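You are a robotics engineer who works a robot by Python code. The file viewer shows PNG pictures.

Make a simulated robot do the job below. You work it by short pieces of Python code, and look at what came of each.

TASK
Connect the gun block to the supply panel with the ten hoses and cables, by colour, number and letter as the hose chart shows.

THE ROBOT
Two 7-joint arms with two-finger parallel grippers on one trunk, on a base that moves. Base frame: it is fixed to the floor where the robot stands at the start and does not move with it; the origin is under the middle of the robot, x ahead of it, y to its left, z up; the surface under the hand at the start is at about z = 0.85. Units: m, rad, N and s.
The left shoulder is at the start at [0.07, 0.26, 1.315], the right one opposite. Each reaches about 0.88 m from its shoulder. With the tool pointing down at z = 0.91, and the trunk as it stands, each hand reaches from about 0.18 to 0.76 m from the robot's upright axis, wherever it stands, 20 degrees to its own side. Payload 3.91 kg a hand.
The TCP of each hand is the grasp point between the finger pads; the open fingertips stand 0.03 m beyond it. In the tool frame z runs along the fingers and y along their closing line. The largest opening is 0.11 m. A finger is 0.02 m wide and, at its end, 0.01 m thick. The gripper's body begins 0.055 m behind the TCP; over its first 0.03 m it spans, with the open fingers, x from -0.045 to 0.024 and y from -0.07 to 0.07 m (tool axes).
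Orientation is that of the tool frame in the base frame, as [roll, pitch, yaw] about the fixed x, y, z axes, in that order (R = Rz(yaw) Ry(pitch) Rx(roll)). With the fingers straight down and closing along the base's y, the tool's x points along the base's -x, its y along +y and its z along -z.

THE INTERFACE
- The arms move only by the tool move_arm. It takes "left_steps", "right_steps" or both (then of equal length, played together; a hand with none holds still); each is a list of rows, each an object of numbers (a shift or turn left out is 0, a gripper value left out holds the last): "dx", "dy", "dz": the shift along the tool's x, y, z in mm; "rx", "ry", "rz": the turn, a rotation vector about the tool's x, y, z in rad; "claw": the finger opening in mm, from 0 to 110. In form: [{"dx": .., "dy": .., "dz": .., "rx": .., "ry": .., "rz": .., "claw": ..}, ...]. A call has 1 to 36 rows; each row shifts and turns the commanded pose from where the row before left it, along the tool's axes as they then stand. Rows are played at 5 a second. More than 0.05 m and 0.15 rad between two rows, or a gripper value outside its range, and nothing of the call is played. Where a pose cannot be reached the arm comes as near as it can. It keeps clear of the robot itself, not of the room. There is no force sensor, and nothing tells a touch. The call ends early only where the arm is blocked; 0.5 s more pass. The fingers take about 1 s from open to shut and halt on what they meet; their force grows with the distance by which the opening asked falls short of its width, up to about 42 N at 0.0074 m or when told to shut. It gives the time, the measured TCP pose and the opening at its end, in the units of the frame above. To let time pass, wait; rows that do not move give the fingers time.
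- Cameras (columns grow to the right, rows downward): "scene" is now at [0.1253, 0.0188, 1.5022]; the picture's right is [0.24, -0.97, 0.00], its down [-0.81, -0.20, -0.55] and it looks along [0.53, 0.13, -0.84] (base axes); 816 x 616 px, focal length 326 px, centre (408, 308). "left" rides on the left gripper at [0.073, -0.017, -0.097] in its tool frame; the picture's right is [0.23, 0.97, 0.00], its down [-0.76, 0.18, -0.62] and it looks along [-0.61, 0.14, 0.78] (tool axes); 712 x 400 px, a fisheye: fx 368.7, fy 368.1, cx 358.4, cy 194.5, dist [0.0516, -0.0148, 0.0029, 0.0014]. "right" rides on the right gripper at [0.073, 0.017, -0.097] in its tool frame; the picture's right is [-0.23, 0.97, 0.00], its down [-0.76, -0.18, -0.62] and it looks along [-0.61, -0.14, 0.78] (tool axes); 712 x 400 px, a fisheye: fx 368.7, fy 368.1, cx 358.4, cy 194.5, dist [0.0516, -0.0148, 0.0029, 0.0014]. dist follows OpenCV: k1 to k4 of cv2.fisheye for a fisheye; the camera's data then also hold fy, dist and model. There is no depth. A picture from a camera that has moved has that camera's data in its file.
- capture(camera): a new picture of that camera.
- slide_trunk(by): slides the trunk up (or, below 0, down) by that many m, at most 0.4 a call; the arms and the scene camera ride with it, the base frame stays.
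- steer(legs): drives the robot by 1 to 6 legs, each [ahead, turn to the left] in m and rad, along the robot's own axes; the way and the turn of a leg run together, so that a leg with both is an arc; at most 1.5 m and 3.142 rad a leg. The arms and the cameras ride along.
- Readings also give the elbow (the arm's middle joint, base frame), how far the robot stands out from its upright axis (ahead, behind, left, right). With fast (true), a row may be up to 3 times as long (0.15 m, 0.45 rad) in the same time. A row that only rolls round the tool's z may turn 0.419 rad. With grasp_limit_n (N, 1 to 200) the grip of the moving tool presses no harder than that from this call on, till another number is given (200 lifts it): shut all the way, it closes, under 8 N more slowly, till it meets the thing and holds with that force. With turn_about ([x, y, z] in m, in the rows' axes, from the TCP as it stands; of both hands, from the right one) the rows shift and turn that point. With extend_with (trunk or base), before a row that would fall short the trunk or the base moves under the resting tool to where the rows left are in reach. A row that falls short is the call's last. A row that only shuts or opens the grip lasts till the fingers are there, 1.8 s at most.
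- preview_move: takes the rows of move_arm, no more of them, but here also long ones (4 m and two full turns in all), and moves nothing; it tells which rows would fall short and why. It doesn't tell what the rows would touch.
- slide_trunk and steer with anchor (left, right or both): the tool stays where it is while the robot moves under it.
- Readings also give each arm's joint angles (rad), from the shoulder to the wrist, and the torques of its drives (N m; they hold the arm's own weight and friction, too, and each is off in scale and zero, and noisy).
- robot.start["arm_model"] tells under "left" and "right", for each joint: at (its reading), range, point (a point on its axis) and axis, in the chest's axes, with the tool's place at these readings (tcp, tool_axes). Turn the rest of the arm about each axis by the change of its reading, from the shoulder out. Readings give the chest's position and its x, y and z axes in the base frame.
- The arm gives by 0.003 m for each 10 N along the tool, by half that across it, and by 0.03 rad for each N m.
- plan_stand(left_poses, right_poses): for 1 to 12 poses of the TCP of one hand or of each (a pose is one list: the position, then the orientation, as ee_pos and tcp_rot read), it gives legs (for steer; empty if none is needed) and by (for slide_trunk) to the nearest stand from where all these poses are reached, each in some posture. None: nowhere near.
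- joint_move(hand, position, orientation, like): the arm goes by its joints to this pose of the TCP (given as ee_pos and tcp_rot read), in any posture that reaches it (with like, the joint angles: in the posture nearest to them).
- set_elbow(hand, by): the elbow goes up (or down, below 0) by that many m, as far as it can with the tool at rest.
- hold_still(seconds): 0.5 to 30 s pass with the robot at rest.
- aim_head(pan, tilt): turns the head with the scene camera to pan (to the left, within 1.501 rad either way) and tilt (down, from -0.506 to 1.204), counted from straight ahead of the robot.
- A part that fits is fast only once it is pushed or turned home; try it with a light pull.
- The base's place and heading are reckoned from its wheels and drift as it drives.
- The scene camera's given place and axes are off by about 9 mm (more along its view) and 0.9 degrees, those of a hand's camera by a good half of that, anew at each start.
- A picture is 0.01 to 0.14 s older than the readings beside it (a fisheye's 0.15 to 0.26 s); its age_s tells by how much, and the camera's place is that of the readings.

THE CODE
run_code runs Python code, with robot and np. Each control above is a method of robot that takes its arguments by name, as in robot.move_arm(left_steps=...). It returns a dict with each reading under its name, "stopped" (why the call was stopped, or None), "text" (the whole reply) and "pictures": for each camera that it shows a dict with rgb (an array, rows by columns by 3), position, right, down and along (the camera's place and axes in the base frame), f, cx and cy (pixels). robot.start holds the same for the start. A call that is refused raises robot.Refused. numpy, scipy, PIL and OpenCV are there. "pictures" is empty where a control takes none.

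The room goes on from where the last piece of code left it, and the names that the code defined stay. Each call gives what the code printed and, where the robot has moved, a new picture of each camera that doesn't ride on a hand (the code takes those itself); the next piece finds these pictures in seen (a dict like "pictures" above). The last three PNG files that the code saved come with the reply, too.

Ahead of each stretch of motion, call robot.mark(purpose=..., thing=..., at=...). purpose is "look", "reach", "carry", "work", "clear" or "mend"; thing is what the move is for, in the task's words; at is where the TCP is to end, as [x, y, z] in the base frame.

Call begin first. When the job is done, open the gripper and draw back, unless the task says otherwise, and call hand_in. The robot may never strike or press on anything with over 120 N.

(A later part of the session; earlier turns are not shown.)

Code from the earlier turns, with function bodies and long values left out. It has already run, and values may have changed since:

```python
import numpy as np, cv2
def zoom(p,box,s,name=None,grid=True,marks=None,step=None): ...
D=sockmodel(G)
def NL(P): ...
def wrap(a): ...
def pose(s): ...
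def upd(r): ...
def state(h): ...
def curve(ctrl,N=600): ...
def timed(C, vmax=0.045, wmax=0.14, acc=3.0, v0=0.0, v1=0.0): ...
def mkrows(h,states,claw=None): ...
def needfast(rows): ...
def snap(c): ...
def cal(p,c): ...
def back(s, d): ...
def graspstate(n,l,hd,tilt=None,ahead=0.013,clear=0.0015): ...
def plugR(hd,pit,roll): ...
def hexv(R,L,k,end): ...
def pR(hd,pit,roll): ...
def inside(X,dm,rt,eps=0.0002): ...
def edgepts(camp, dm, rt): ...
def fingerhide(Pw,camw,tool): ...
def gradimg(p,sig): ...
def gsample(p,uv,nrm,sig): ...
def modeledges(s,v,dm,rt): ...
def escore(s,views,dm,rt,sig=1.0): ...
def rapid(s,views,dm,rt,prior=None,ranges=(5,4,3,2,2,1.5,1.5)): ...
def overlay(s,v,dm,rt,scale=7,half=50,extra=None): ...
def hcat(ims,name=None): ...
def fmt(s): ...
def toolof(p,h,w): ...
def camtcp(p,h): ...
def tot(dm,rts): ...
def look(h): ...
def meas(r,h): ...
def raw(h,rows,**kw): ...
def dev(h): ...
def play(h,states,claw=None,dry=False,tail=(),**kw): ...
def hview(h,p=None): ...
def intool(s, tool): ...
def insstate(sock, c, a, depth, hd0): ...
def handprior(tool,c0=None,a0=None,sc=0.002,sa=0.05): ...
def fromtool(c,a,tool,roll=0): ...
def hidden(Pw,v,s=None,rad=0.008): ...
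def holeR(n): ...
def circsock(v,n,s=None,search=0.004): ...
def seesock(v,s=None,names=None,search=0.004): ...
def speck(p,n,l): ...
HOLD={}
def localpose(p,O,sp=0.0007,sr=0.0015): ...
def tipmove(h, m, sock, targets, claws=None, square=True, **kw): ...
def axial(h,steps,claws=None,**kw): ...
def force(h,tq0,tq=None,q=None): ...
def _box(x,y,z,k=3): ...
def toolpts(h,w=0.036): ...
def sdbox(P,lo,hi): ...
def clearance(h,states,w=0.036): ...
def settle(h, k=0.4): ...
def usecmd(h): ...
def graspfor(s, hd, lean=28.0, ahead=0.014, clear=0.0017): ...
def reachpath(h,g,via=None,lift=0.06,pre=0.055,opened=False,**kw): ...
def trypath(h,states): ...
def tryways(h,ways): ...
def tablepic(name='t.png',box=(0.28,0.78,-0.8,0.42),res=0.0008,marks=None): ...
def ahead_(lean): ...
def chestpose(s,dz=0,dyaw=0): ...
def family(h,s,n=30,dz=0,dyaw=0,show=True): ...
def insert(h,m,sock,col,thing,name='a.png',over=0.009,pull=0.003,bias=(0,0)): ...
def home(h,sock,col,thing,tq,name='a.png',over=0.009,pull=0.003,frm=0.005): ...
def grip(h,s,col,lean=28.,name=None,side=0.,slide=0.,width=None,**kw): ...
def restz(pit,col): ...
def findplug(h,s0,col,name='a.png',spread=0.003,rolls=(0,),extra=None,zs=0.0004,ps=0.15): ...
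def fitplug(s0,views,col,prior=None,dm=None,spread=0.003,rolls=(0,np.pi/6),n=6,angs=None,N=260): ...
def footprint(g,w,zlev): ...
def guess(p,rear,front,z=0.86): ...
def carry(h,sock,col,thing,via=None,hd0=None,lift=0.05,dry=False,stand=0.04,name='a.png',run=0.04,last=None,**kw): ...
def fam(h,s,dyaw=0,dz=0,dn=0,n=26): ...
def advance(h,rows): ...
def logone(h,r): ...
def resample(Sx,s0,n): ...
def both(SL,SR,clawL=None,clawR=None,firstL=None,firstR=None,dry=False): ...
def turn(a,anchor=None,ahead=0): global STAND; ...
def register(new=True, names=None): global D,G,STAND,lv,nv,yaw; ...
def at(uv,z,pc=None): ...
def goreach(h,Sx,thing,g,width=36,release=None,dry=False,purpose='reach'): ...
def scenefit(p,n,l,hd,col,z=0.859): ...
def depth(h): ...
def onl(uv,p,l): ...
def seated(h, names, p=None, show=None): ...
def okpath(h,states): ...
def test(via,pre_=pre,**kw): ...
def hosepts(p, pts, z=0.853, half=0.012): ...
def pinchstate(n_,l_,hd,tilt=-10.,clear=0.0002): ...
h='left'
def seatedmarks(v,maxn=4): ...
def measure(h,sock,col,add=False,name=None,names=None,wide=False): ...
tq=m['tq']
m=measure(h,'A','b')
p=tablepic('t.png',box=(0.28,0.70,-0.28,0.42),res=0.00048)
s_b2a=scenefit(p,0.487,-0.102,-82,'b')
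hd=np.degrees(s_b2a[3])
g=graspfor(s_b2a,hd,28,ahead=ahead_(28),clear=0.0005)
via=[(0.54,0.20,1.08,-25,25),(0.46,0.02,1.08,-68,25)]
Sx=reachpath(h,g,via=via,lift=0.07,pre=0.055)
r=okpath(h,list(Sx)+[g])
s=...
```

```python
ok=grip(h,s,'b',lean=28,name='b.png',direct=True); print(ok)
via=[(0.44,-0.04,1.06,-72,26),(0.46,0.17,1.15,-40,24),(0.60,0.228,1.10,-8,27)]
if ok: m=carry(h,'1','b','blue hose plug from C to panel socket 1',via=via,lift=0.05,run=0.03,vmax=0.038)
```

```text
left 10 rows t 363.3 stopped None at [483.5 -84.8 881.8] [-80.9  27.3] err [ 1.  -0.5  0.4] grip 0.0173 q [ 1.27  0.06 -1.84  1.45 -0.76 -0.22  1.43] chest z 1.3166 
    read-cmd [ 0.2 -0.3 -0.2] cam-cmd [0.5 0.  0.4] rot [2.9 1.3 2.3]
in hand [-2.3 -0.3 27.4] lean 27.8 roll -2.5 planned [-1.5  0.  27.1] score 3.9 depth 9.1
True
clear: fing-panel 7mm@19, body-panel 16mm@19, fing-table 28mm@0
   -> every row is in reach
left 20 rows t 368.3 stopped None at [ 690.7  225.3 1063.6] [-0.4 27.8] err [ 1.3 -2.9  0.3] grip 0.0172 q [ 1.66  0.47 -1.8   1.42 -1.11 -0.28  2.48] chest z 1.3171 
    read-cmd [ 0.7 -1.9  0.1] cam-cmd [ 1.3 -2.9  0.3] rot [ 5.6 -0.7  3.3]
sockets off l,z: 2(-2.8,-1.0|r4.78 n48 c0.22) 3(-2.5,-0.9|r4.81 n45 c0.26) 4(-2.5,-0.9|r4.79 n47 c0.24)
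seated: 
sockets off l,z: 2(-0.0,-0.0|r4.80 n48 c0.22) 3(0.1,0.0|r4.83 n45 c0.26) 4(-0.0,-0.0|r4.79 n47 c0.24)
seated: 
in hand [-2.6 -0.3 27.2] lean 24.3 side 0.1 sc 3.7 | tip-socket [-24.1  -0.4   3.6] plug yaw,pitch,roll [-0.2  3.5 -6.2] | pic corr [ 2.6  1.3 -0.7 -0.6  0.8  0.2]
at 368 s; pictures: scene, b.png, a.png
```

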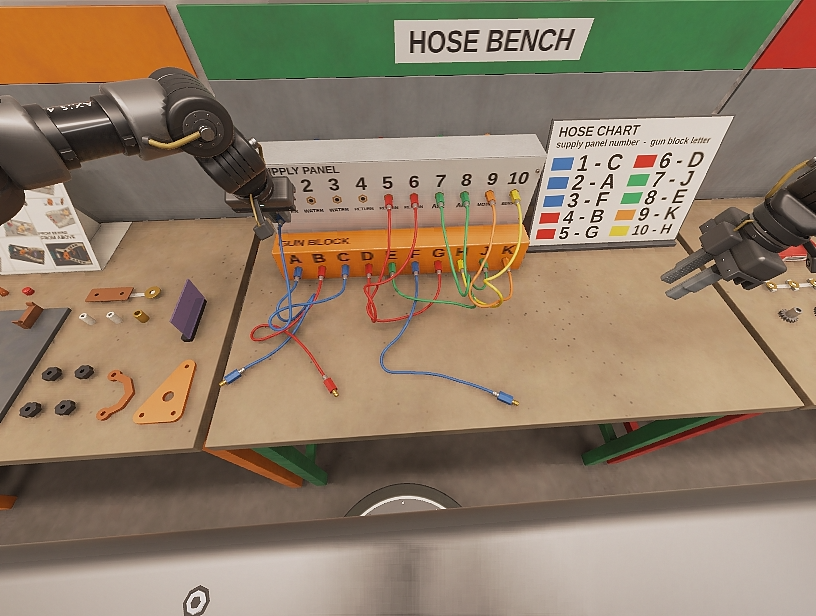

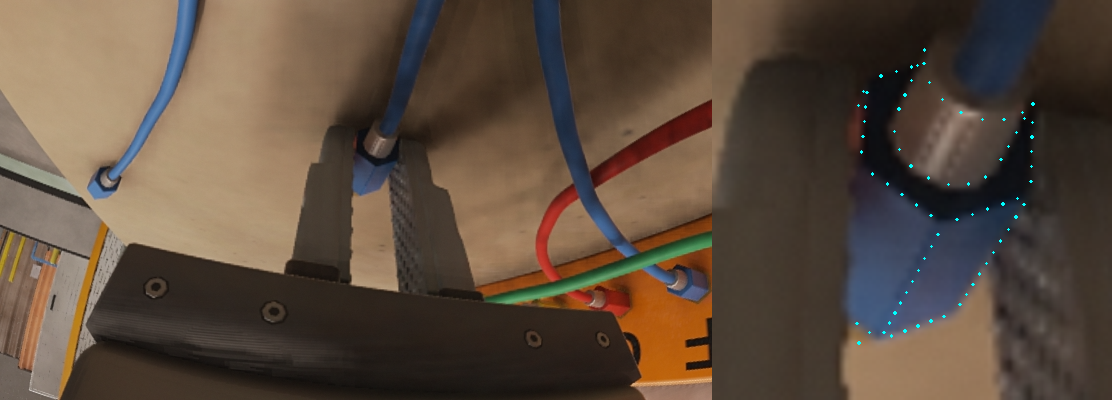

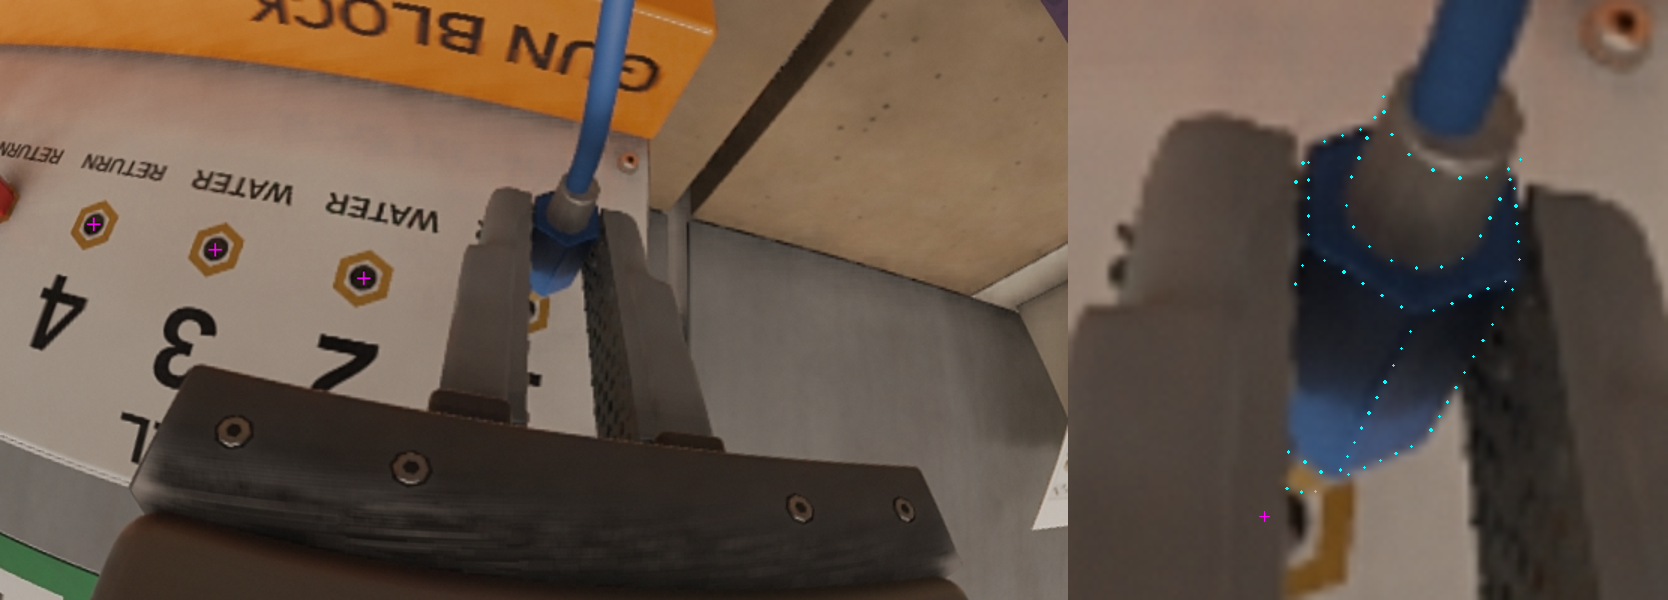

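```python
tq=m['tq']; m=measure(h,'1','b'); m['tq']=tq; HOLD[h]=(m['c'],m['a'],m['s'][5])
clearance(h,[insstate(D['1'],m['c'],m['a'],0.0,0)],0.017)
ok,m3=insert(h,m,'1','b','the blue plug',bias=(0.0,0.0001),pull=0.004)
```

```text
sockets off l,z: 2(-2.8,-1.0|r4.78 n48 c0.22) 3(-2.5,-0.9|r4.81 n45 c0.26) 4(-2.5,-0.9|r4.79 n47 c0.24)
seated: 
sockets off l,z: 2(-0.0,-0.0|r4.80 n48 c0.22) 3(0.1,0.0|r4.83 n45 c0.26) 4(-0.0,-0.0|r4.79 n47 c0.24)
seated: 
in hand [-2.7 -0.3 27.3] lean 24.2 side 0.1 sc 3.7 | tip-socket [-24.   -0.4   3.6] plug yaw,pitch,roll [-0.2  3.6 -6.3] | pic corr [ 2.6  1.3 -0.7 -0.6  0.8  0.2]
clear: fing-panel 6mm@0, body-panel 9mm@0, wrist-panel 60mm@0
t 369.9 stopped None read-cmd [0.1 0.2 1.5] cam-cmd [-0.8  0.1 -0. ] rot [ 1.2 -0.2  3.5] tq [31.93, 1.03, 5.52, -1.65, -0.18, -1.1, -0.12]
sockets off l,z: 2(-0.3,-1.0|r4.86 n48 c0.32) 3(-0.3,-1.0|r4.86 n45 c0.27) 4(-0.3,-1.1|r4.87 n47 c0.29)
seated: 
in hand [-2.7 -0.3 27.2] lean 23.8 side 0.1 sc 3.7 | tip-socket [ 3.8 -0.2 -0.1] plug yaw,pitch,roll [-0.   0.4 -6.1] | pic corr [ 0.3  0.9 -0.4 -0.2 -0.1 -0.5]
  entered: force [0.5 1.7 2. ]
t 371.2 stopped None read-cmd [-7.3 -1.7  1.9] cam-cmd [-8.  -0.4  1.7] rot [-1.3 16.7  6.8] tq [38.15, 1.26, 6.37, -3.78, 2.51, -3.7, -0.11] grip 0.0172
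sockets off l,z: 2(-1.0,-0.7|r4.91 n47 c0.31) 3(-1.3,-0.9|r4.93 n48 c0.32) 4(-1.6,-1.0|r4.90 n48 c0.34)
seated: 
in hand [-2.4 -0.3 26.9] lean 23.9 side 0.2 sc 3.3 | tip-socket [14.2 -0.1  0.4] plug yaw,pitch,roll [-0.  -0.7 -5.6] | pic corr [ 0.7  0.7  0.2 -0.   0.5 -1.8]
  pressed: force [14.6  3.7  5. ]
t 372.1 stopped None read-cmd [ 5.  -0.2  0.8] cam-cmd [ 5.4 -0.5 -0.3] rot [ -1.9 -11.2   1.9] tq [27.99, 1.01, 4.75, -0.17, -1.39, 1.01, -0.16] grip 0.0172
sockets off l,z: 2(-0.7,-1.2|r4.84 n48 c0.31) 3(-0.4,-1.2|r4.85 n48 c0.31) 4(-0.0,-1.2|r4.82 n48 c0.31)
seated: 
sockets off l,z: 2(-0.0,-0.0|r4.87 n47 c0.31) 3(0.0,0.0|r4.87 n47 c0.32) 4(-0.0,-0.0|r4.85 n47 c0.31)
seated: 
in hand [-2.4 -0.3 26.7] lean 23.7 side 0.2 sc 3.3 | tip-socket [13.9 -0.1  1. ] plug yaw,pitch,roll [ 0.2  1.2 -4.7] | pic corr [ 1.   1.3 -1.4 -0.3 -0.2 -0.2]
  pulled: force [-8.3 -1.2 -0.7]
HOLDS
at 372 s; pictures: scene, a.png
```

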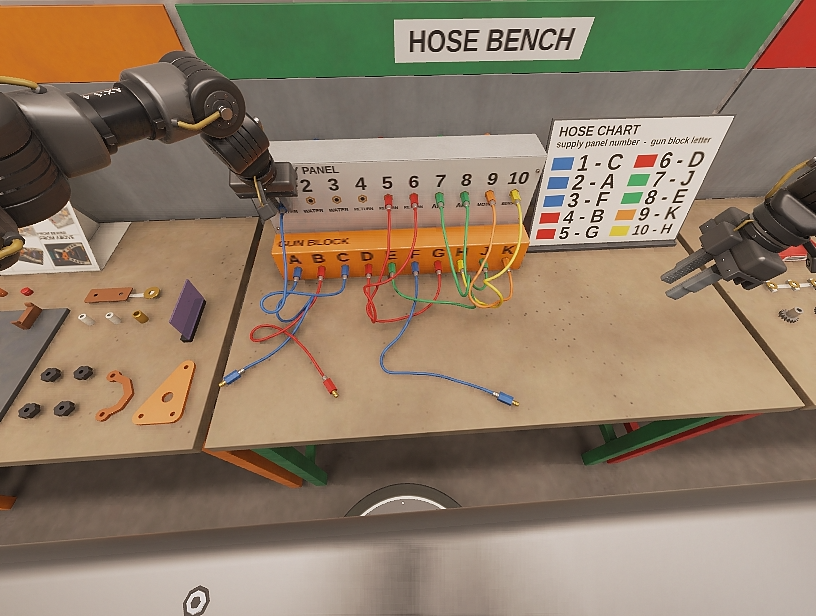

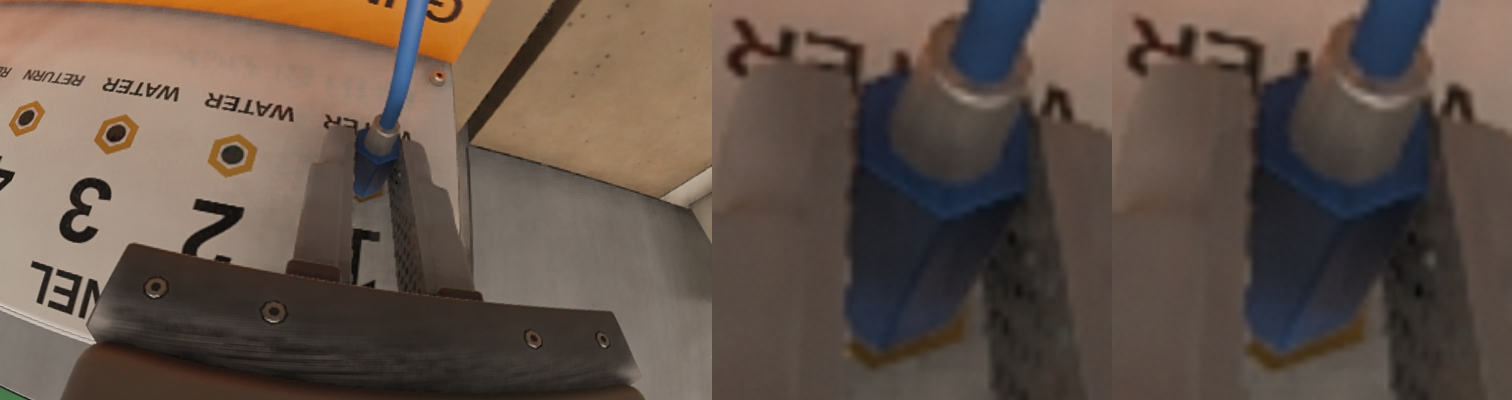

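```python
p=tablepic('t.png',box=(0.28,0.72,-0.10,0.42),res=0.0004)
zoom(p,(210,230,390,410),6,'a.png',grid=False)
s_r1a=scenefit(p,0.393,0.137,-150,'r'); s_r1a[4]=0
```

```text
[392.5 136.2 859. ] [-148.8    1.6    0.2]
at 372 s; pictures: t.png, a.png
```

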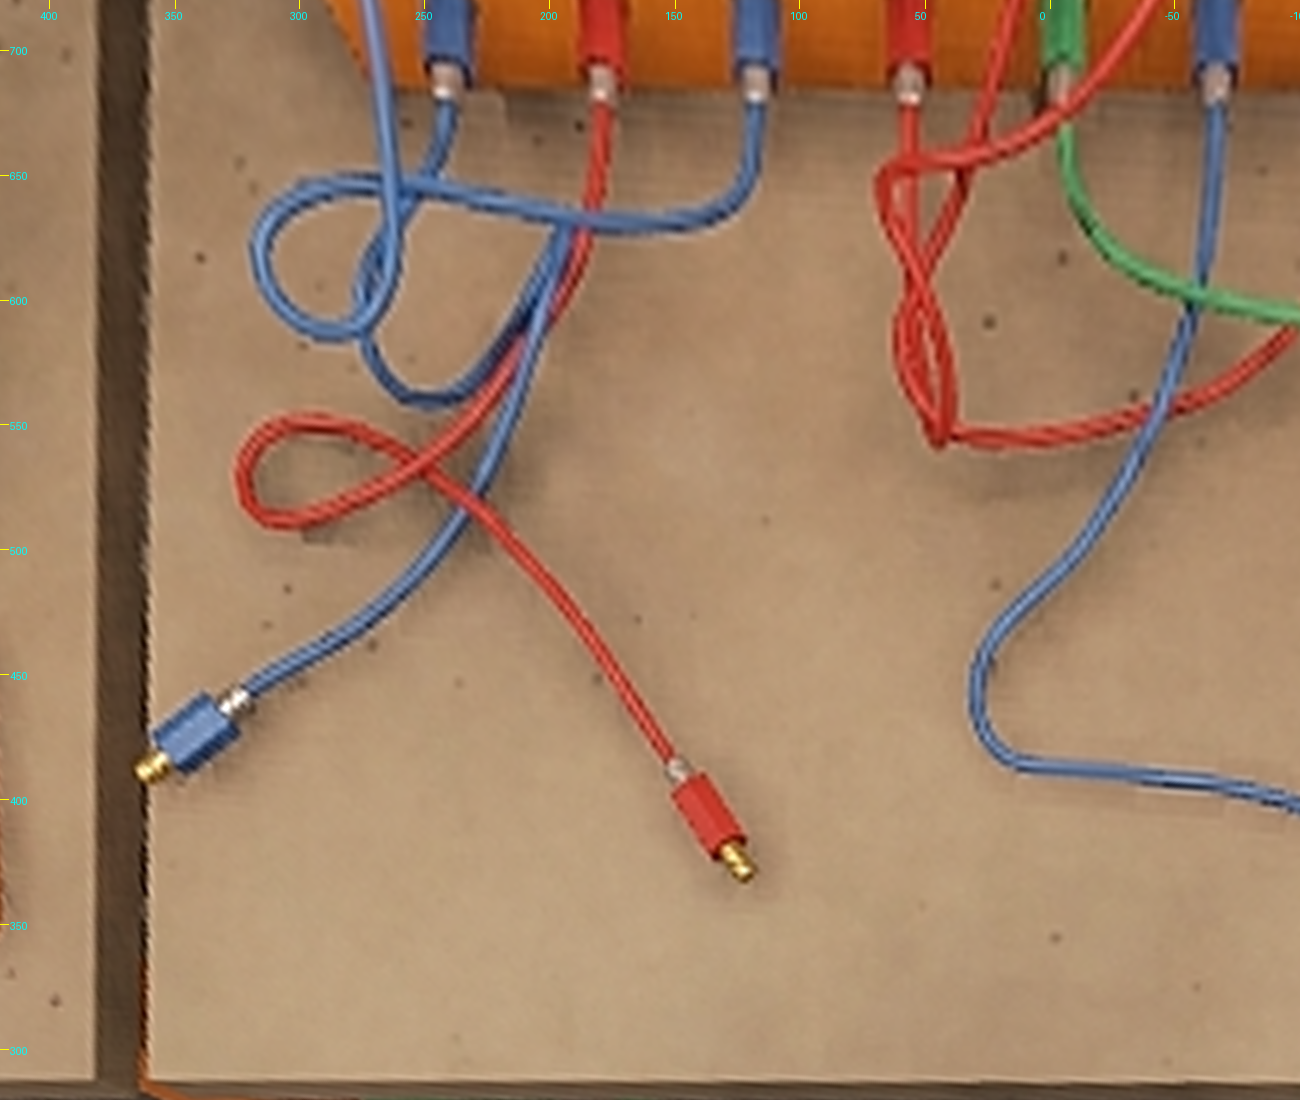

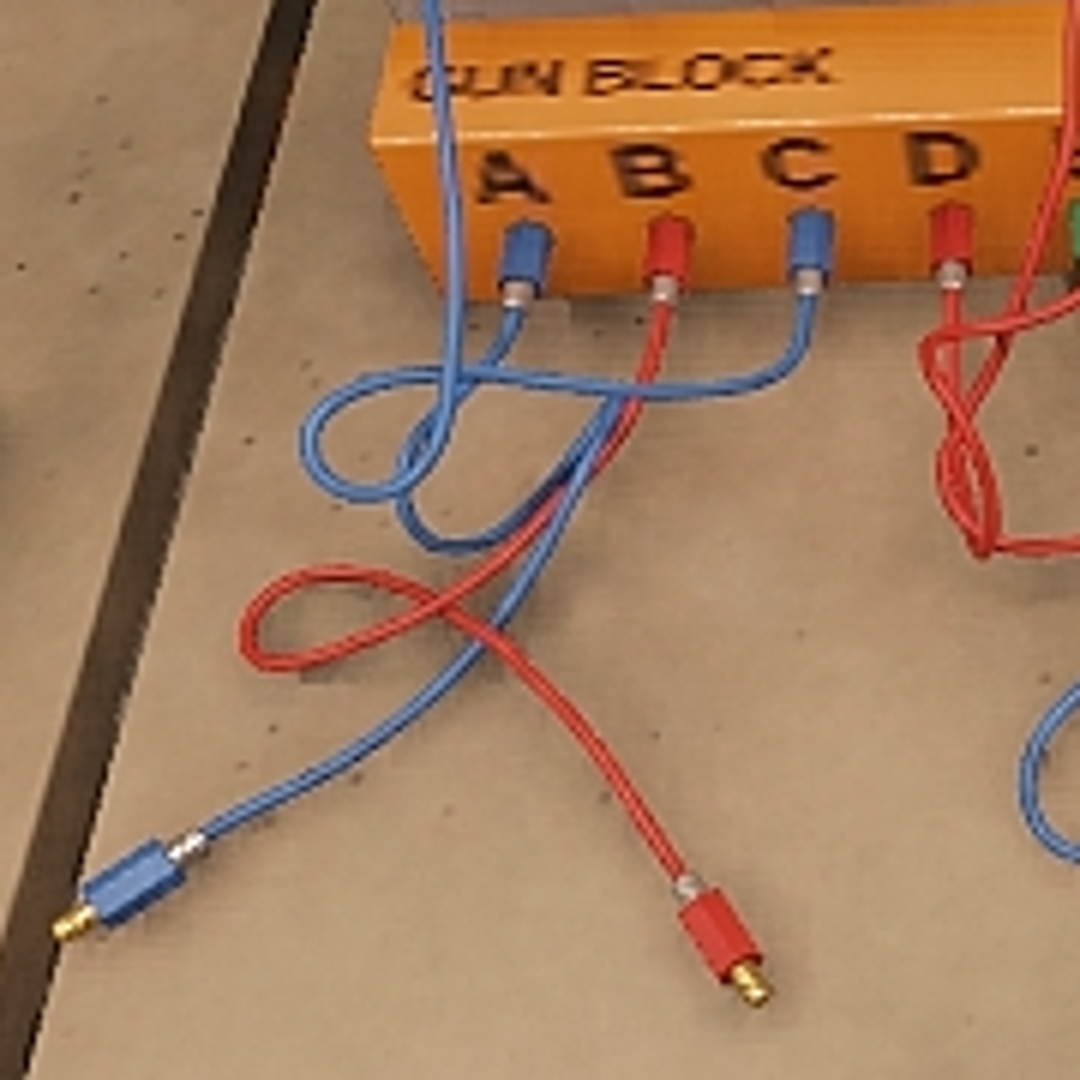

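```python
hd=np.degrees(s_r1a[3])
g=graspfor(s_r1a,hd,28,ahead=ahead_(28),clear=0.0005)
via=[(0.58,0.21,1.15,-35,22),(0.46,0.18,1.10,-115,20)]
Sx=reachpath(h,g,via=via,lift=0.045,pre=0.055,wmax=0.16)
r=okpath(h,list(Sx)+[g]); print(len(Sx),r)
if r[0] and goreach(h,Sx,'red hose plug from B (for socket 4)',g,width=28,release=28):
    s=findplug(h,s_r1a,'r',rolls=(0,0.5)); s[5]=wrap(s[5]*6)/6
```

```text
21 (True, '')
clear: fing-table 1mm@21, fing-plug1 5mm@0, fing-panel 15mm@0
22 rows t 377.1 stopped None read-cmd [1.4 0.5 1.6] cam-cmd [ 0.5 -0.2  0.5] rot [-2.1 -1.3 -1.5] q [ 1.49  0.47 -1.99  1.69 -1.04  0.36  0.2 ] chest z 1.3178
plug [393.8 136.7 858.2] [-146.9   -0.7    3.2] score 4.7 moved [ 1.4  0.5 -0.8] dz 0.1
at 377 s; pictures: scene, a.png
```

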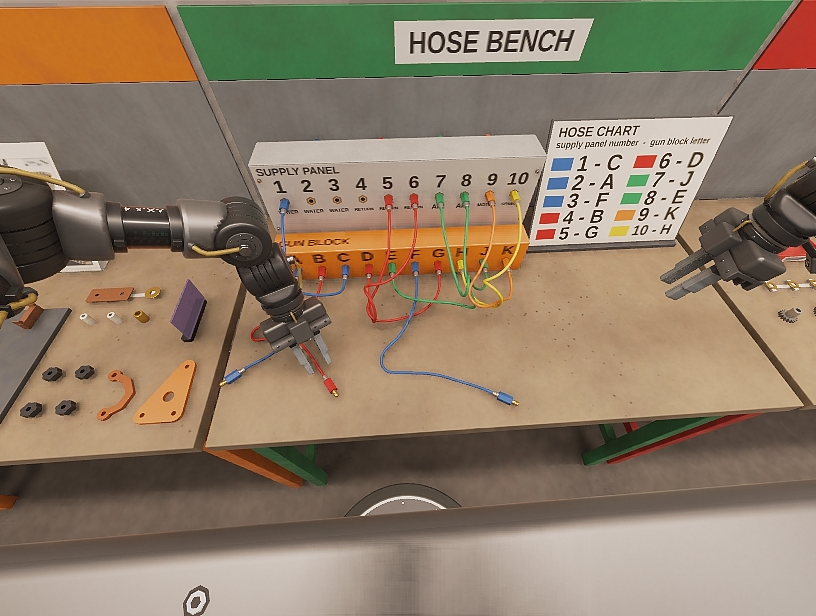

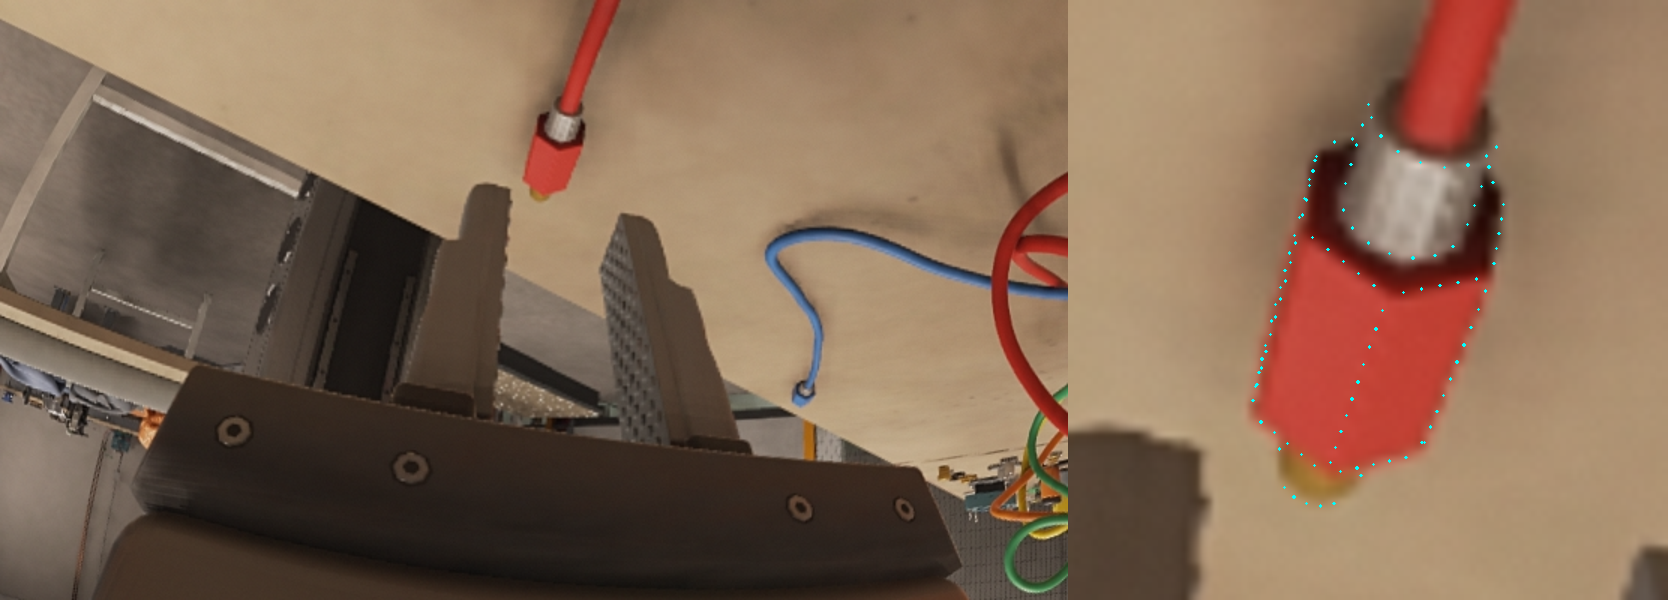

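```python
ok=grip(h,s,'r',lean=29,name='b.png',direct=True); print(ok)
via=[(0.44,0.14,1.03,-118,24),(0.53,0.10,1.11,-58,22),(0.62,0.056,1.085,-16,27)]
if ok: m=carry(h,'4','r','red hose plug from B to panel socket 4',via=via,lift=0.05,run=0.025,vmax=0.035,wmax=0.15)
```

```text
left 10 rows t 379.6 stopped None at [405.7 145.8 883.3] [-146.8   28.3] err [-0.   1.4  1.9] grip 0.0174 q [ 1.39  0.44 -2.02  1.67 -0.96  0.27  0.22] chest z 1.3191 
    read-cmd [-0.7  0.1  1. ] cam-cmd [0.1 1.  2. ] rot [-1.4 -0.8 -2.5]
in hand [-2.3 -0.3 28.8] lean 28.8 roll -0.9 planned [-1.5  0.  27.1] score 4.3 depth 7.9
True
clear: fing-panel 7mm@21, body-panel 18mm@21, fing-table 26mm@0
   -> every row is in reach
left 22 rows t 384.5 stopped None at [ 688.9   53.5 1064.3] [-0.3 28.8] err [ 0.6 -0.9 -0.1] grip 0.0174 q [ 1.63  0.07 -1.75  1.18 -1.2  -0.33  2.66] chest z 1.3187 
    read-cmd [ 0.8 -0.4  0.6] cam-cmd [ 0.6 -0.9 -0.1] rot [1.7 0.4 4.7]
sockets off l,z: 2(-2.2,-0.2|r4.75 n43 c0.30) 4?(-1.3,-0.3|r4.67 n10 c0.50)
seated: 5[-0.9 -1.5 -1.7] 3.7 6[-0.3 -1.3 -1.3] 4.1 7[-0.1 -1.7 -1.5] 4.3
in hand [-2.1 -0.2 28.9] lean 29.8 side -0.1 sc 4.0 | tip-socket [-24.9   0.5   0.4] plug yaw,pitch,roll [-0.2 -1.  -0.7] | pic corr [ 1.2  1.2 -0.5  0.3  1.7 -4.5]
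at 385 s; pictures: scene, b.png, a.png
```

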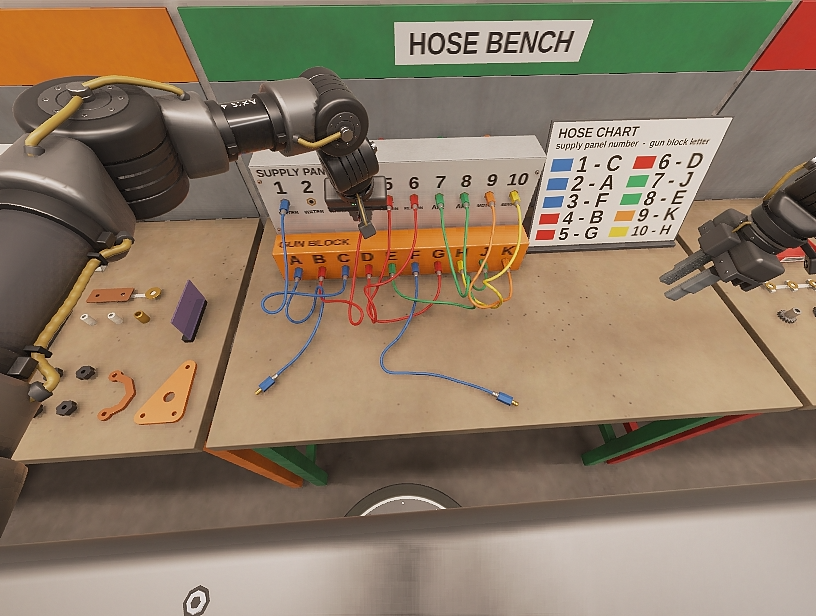

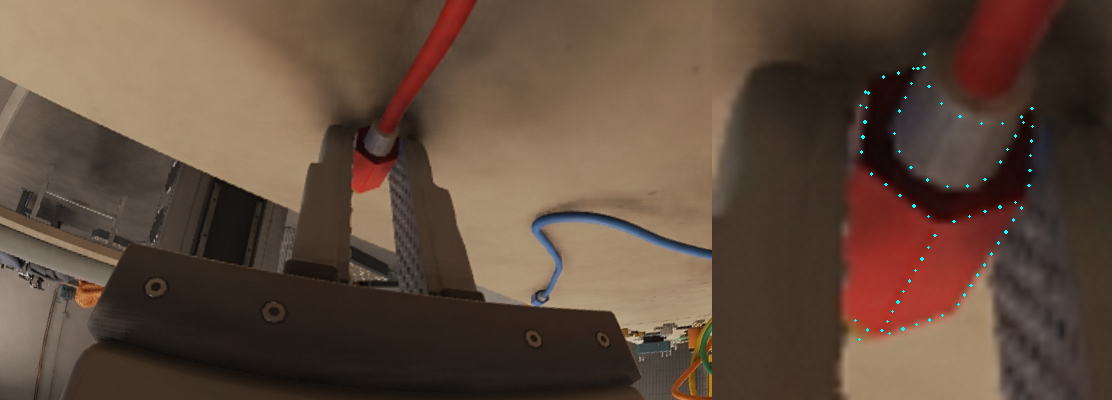

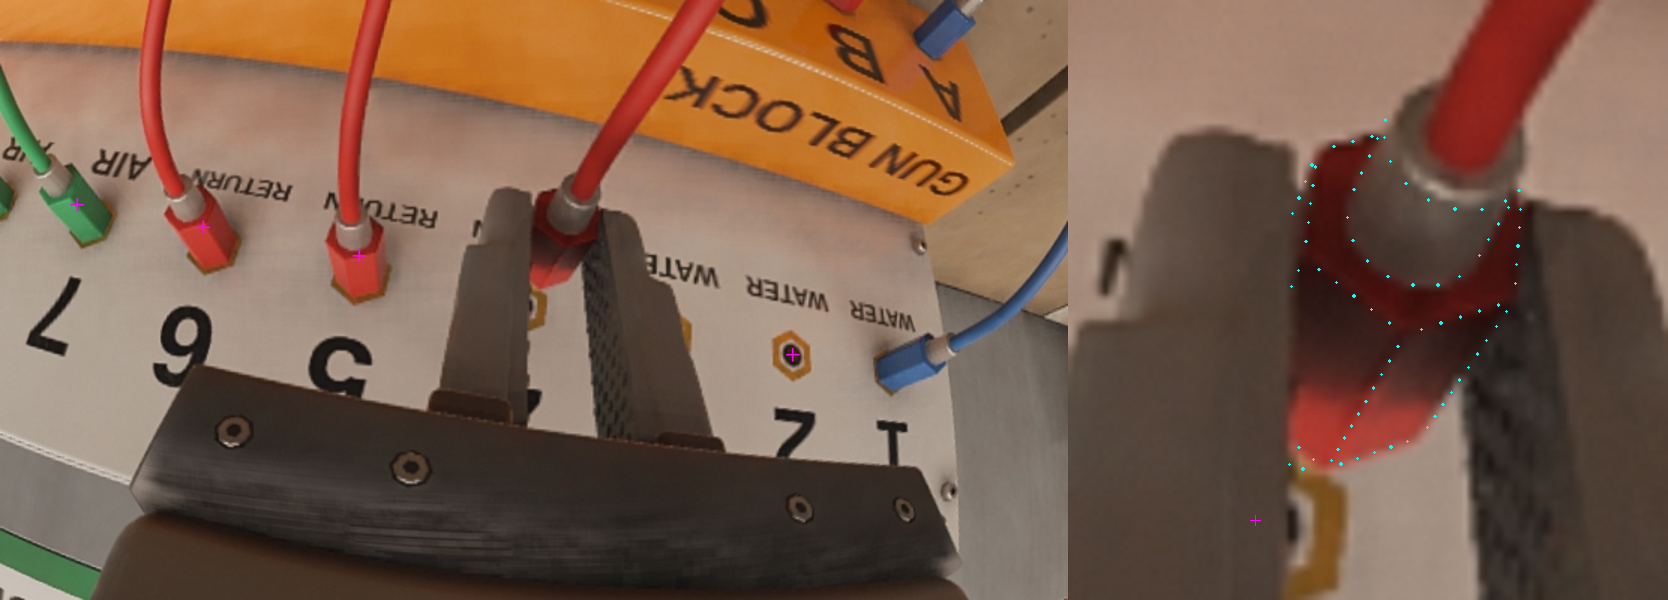

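```python
ok,m3=insert(h,m,'4','r','the red plug',bias=(0.0,0.0002),pull=0.004)
```

```text
t 386.2 stopped None read-cmd [ 0.1 -0.5  0. ] cam-cmd [-0.2 -0.7  0.9] rot [0.4 5.9 1. ] tq [34.04, 1.62, 5.09, -2.04, 0.33, -1.53, -0.19]
sockets off l,z: 2(-3.4,1.3|r4.78 n46 c0.33) 3(-2.6,1.1|r4.78 n24 c0.25)
seated: 5[-0.9 -1.  -0.6] 3.3 6[-0.7 -0.5  0.2] 3.9
sockets off l,z: 2(0.0,-0.0|r4.84 n46 c0.34) 3(-0.0,0.2|r4.82 n26 c0.25)
seated: 5[-1.2 -0.1 -0. ] 3.6 6[-0.7 -0.   0.5] 4.0
in hand [-1.8 -0.2 28.5] lean 30.0 side 0.1 sc 3.7 | tip-socket [3.2 0.5 0.1] plug yaw,pitch,roll [ 0.5 -0.6 -0.2] | pic corr [ 1.6  0.1 -0.8  0.9  2.7 -6.1]
  entered: force [3.4 0.8 2. ]
t 387.4 stopped None read-cmd [-7.4 -0.4  0.9] cam-cmd [-7.  -0.5  0. ] rot [-0.8 21.4  1.4] tq [40.05, 3.6, 4.59, -3.98, 2.16, -4.25, -0.19] grip 0.0174
sockets off l,z: 2(-2.6,-0.4|r4.85 n48 c0.32) 3(-2.0,-0.5|r4.81 n47 c0.31)
seated: 5[-0.8 -1.1 -1.5] 3.7 6[-0.4 -0.3 -1.1] 3.9 1[ 0.7 -2.3 -1.3] 3.8
sockets off l,z: 2(0.0,0.1|r4.90 n47 c0.32) 3(-0.0,0.2|r4.84 n47 c0.31)
seated: 5[-1.4  0.1 -0.1] 3.7 6[-0.6  0.4  0.3] 4.0 1[ 0.3  0.4 -0.9] 3.7
in hand [-2.1 -0.3 28.3] lean 28.7 side -0.3 sc 3.4 | tip-socket [14.3 -0.   0.9] plug yaw,pitch,roll [-0.  -0.2 -0.6] | pic corr [ 1.1  1.4 -1.3  1.3  1.7 -3.4]
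  pressed: force [15.4  2.9  6.5]
t 388.3 stopped None read-cmd [ 5.5 -0.3 -0.7] cam-cmd [ 5.5  0.2 -0.5] rot [-2.  -5.  -1.5] tq [29.73, 0.67, 4.31, -0.83, -0.94, 0.59, -0.2] grip 0.0174
sockets off l,z: 2(-1.9,0.2|r4.80 n43 c0.32) 3(-1.4,-0.1|r4.82 n48 c0.28)
seated: 5[-0.9 -0.3 -1.3] 3.7 6[-0.1  0.3 -1.2] 4.0 1[ 0.7 -1.8 -0.8] 3.8
sockets off l,z: 2(0.1,0.1|r4.85 n42 c0.32) 3(-0.1,0.2|r4.86 n48 c0.29)
seated: 5[-1.3  0.1 -0.1] 3.7 6[-0.5  0.4  0.3] 4.1 1[ 0.1  0.1 -1. ] 3.8
in hand [-2.  -0.2 28.3] lean 29.1 side 0.1 sc 3.4 | tip-socket [14.1  0.3  0.8] plug yaw,pitch,roll [ 0.5  0.9 -0.2] | pic corr [ 0.6  1.1 -1.4  1.9  0.7 -5.3]
  pulled: force [-5.2 -0.1 -2.2]
HOLDS
at 388 s; pictures: scene, a.png
```

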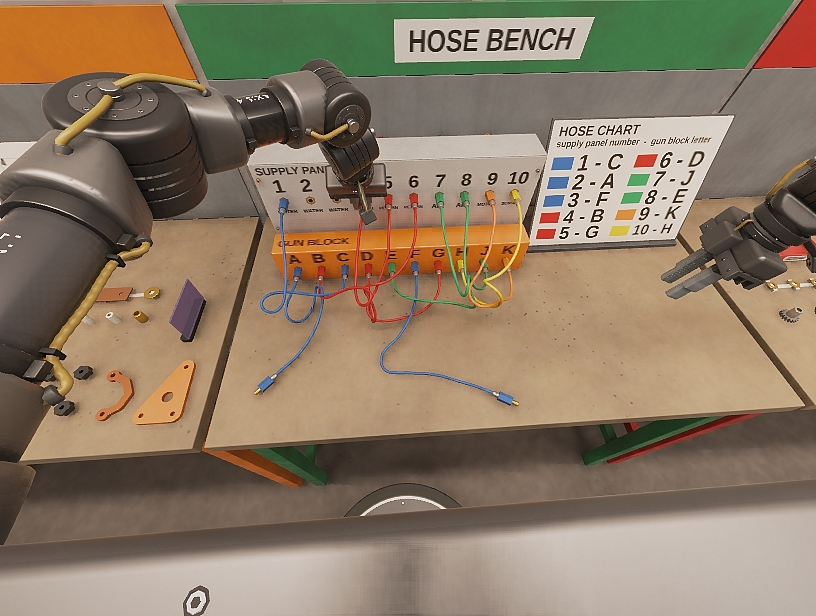

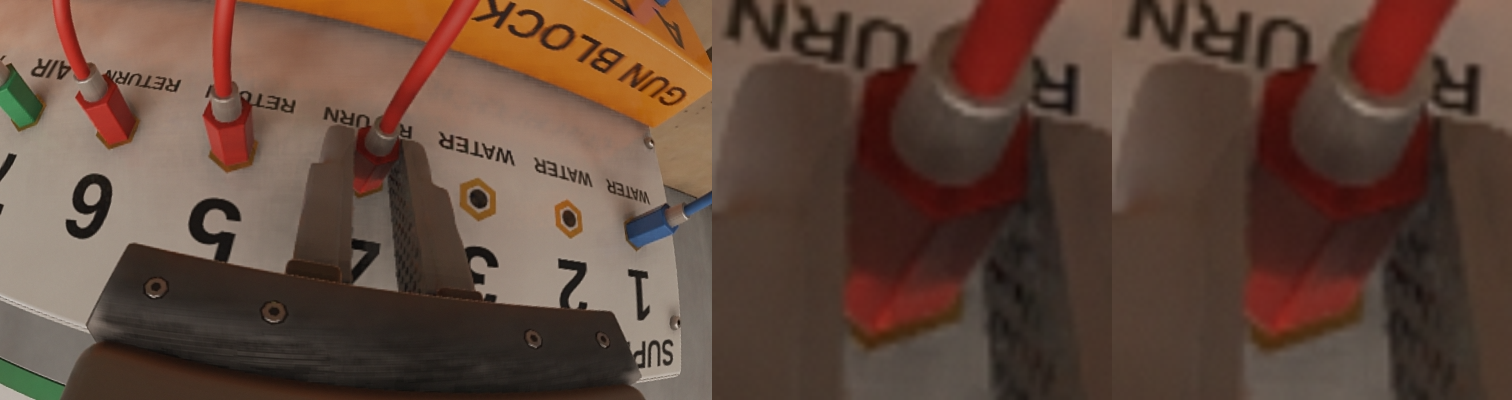

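```python
p=tablepic('t.png',box=(0.28,0.72,-0.28,0.40),res=0.00047)
zoom(p,(240,240,400,410),7,'a.png',grid=False)
```

```text
at 388 s; pictures: t.png, a.png
```

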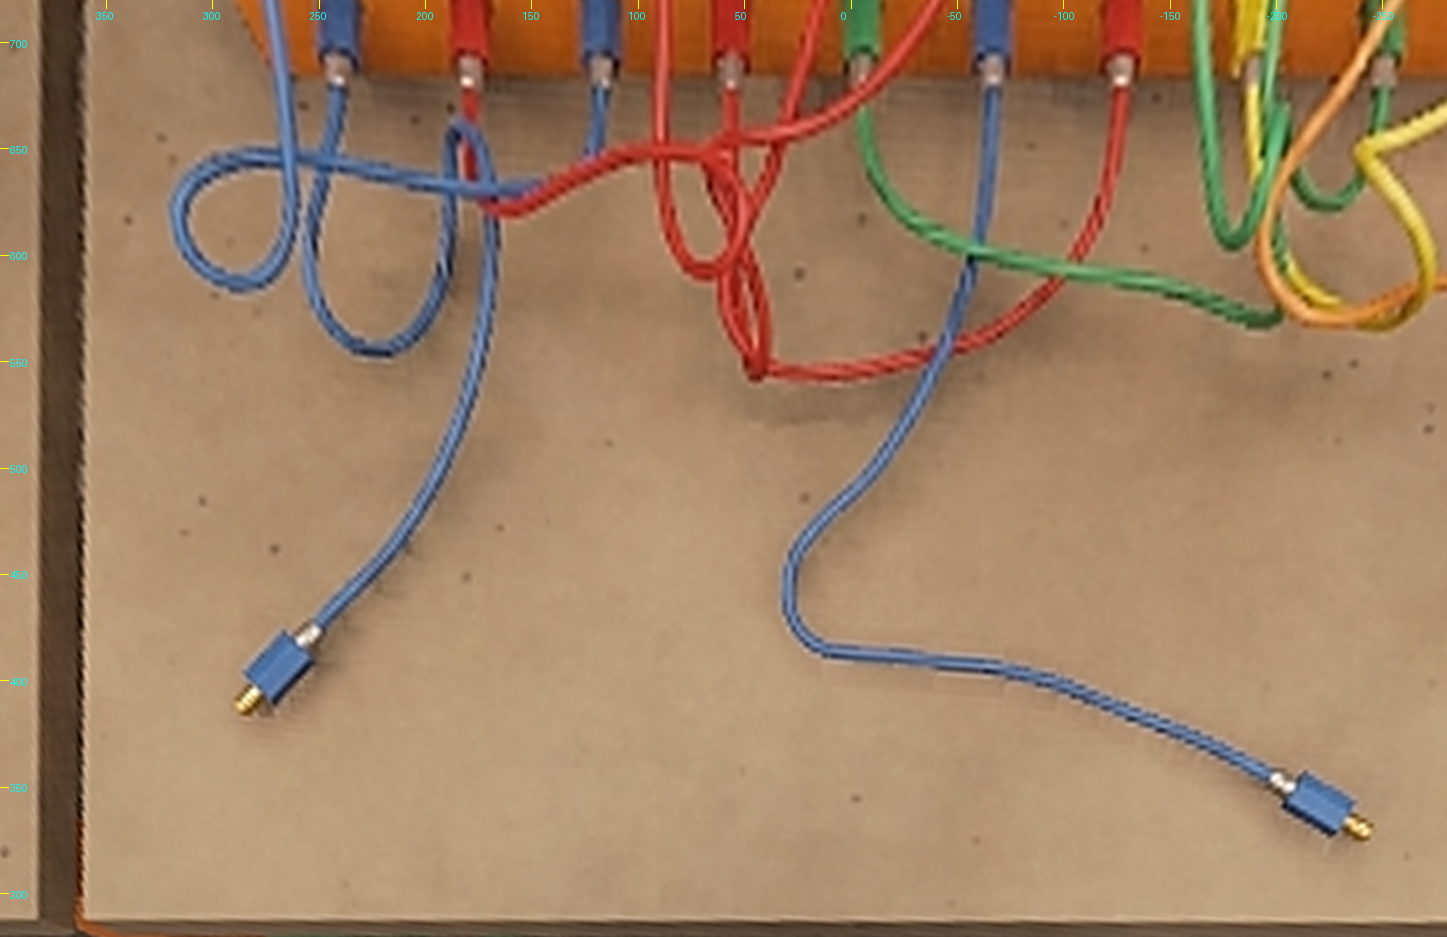

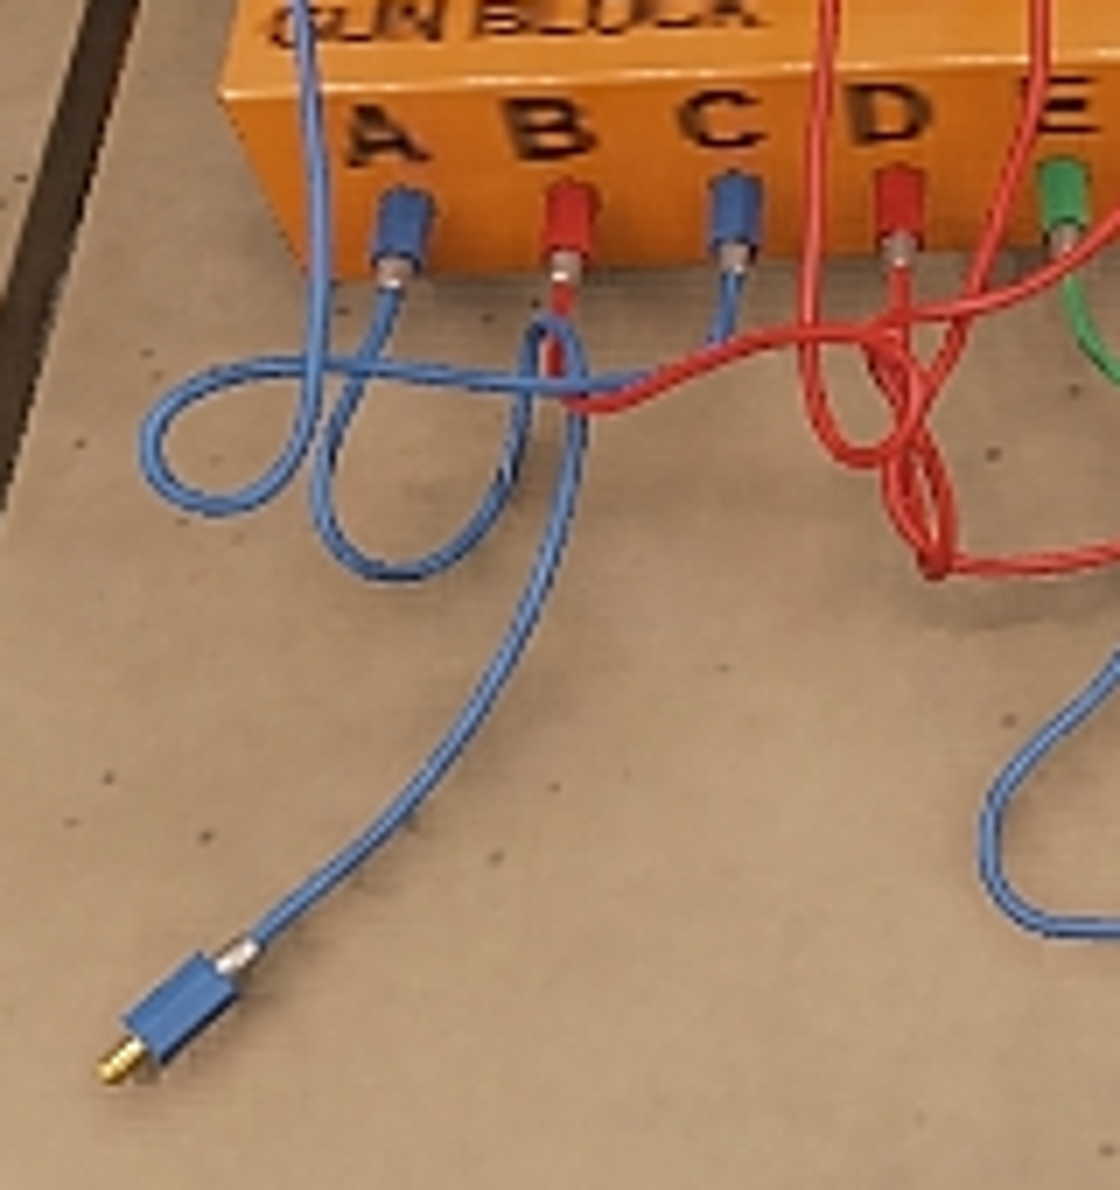

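```python
s_b1b=scenefit(p,0.405,0.268,135,'b'); s_b1b[4]=0
hd=np.degrees(s_b1b[3])-360
g=graspfor(s_b1b,hd,28,ahead=ahead_(28),clear=0.0005)
via=[(0.59,0.09,1.15,-40,22),(0.47,0.19,1.14,-135,14),(0.43,0.23,1.04,-205,22)]
Sx=reachpath(h,g,via=via,lift=0.045,pre=0.055,wmax=0.17)
r=okpath(h,list(Sx)+[g]); print(len(Sx),r)
if r[0] and goreach(h,Sx,'blue hose plug from A (for socket 2)',g,width=28,release=28):
    s=findplug(h,s_b1b,'b',rolls=(0,0.5)); s[5]=wrap(s[5]*6)/6
```

```text
[405.2 267.7 859. ] [136.4  -0.1  -0.4]
28 (True, '')
clear: fing-table 1mm@28, fing-plug4 5mm@0, fing-panel 16mm@0
29 rows t 395.0 stopped None read-cmd [-0.4  0.5  2.9] cam-cmd [-0.7 -0.6  1.2] rot [-6.3 -2.5 -0.1] q [ 1.67  0.2  -2.35  1.68 -1.2   0.33 -0.95] chest z 1.313
plug [406.5 267.9 858.4] [136.9  -0.1 -12.2] score 4.6 moved [ 1.3  0.2 -0.6] dz 0.4
at 395 s; pictures: scene, a.png
```

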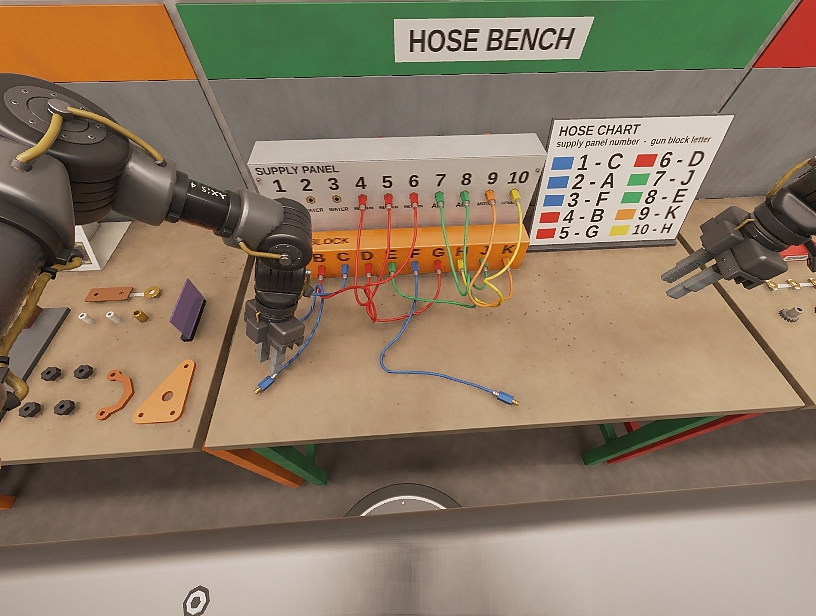

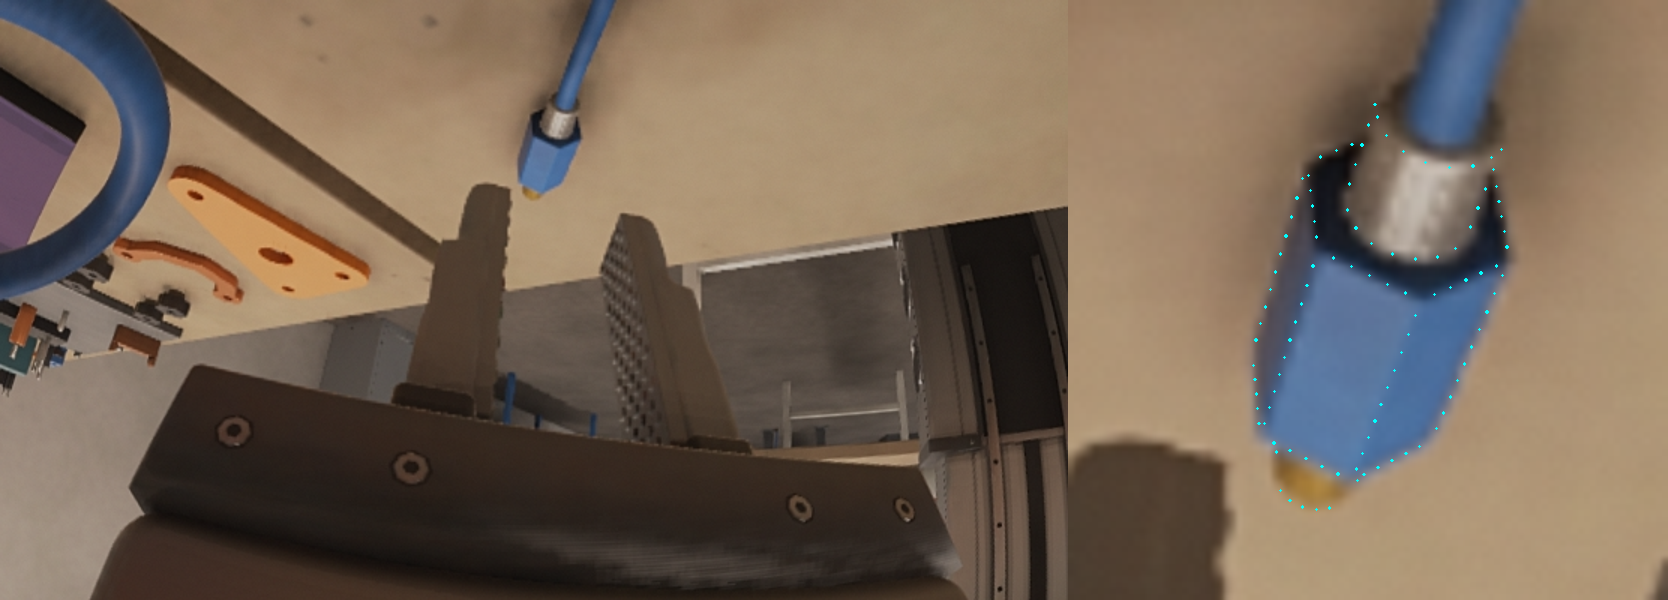

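```python
ok=grip(h,s,'b',lean=29,name='b.png',direct=True,clear=0.0); print(ok)
via=[(0.43,0.24,1.07,-200,22),(0.50,0.19,1.14,-115,15),(0.61,0.17,1.10,-30,25)]
if ok: m=carry(h,'2','b','blue hose plug from A to panel socket 2',via=via,lift=0.07,run=0.028,vmax=0.035,wmax=0.16)
```

```text
left 10 rows t 397.6 stopped None at [417.4 258.1 880.5] [-223.3   29. ] err [ 0.4  0.1 -0.6] grip 0.0168 q [ 1.54  0.23 -2.34  1.62 -1.22  0.22 -0.98] chest z 1.3167 
    read-cmd [ 0.7  0.7 -0.1] cam-cmd [-0.3 -0.6 -0.2] rot [ 3.8 -4.6  0.5]
in hand [-2.  -0.2 26.5] lean 29.1 roll -12.4 planned [-1.7  0.  26.9] score 4.2 depth 10.2
True
clear: fing-panel 6mm@30, body-panel 17mm@30, fing-table 25mm@0
   -> every row is in reach
left 31 rows t 404.2 stopped None at [ 688.5  171.  1060.5] [ 0.1 28.9] err [-1.1  0.8 -1.9] grip 0.0168 q [ 1.62  0.36 -1.74  1.38 -1.17 -0.35  2.56] chest z 1.3163 
    read-cmd [ 0.2 -0.9 -0.8] cam-cmd [-1.1  0.8 -1.9] rot [-5.8  3.   2.1]
sockets off l,z: 3(0.1,-0.4|r4.81 n44 c0.18)
seated: 4[-0.2  1.  -1.2] 4.1 5[-0.1  0.3 -2.2] 4.0
sockets off l,z: 3(-0.0,0.1|r4.83 n47 c0.18)
seated: 4[-0.4  0.6 -0. ] 4.1 5[-0.3 -0.2 -0.3] 4.0
in hand [-1.8 -0.2 26.6] lean 29.7 side -0.4 sc 3.6 | tip-socket [-27.4   0.7  -2. ] plug yaw,pitch,roll [ -0.1  -0.7 -13. ] | pic corr [  0.1   0.1  -1.3   1.5   0.4 -10.5]
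at 404 s; pictures: scene, b.png, a.png
```

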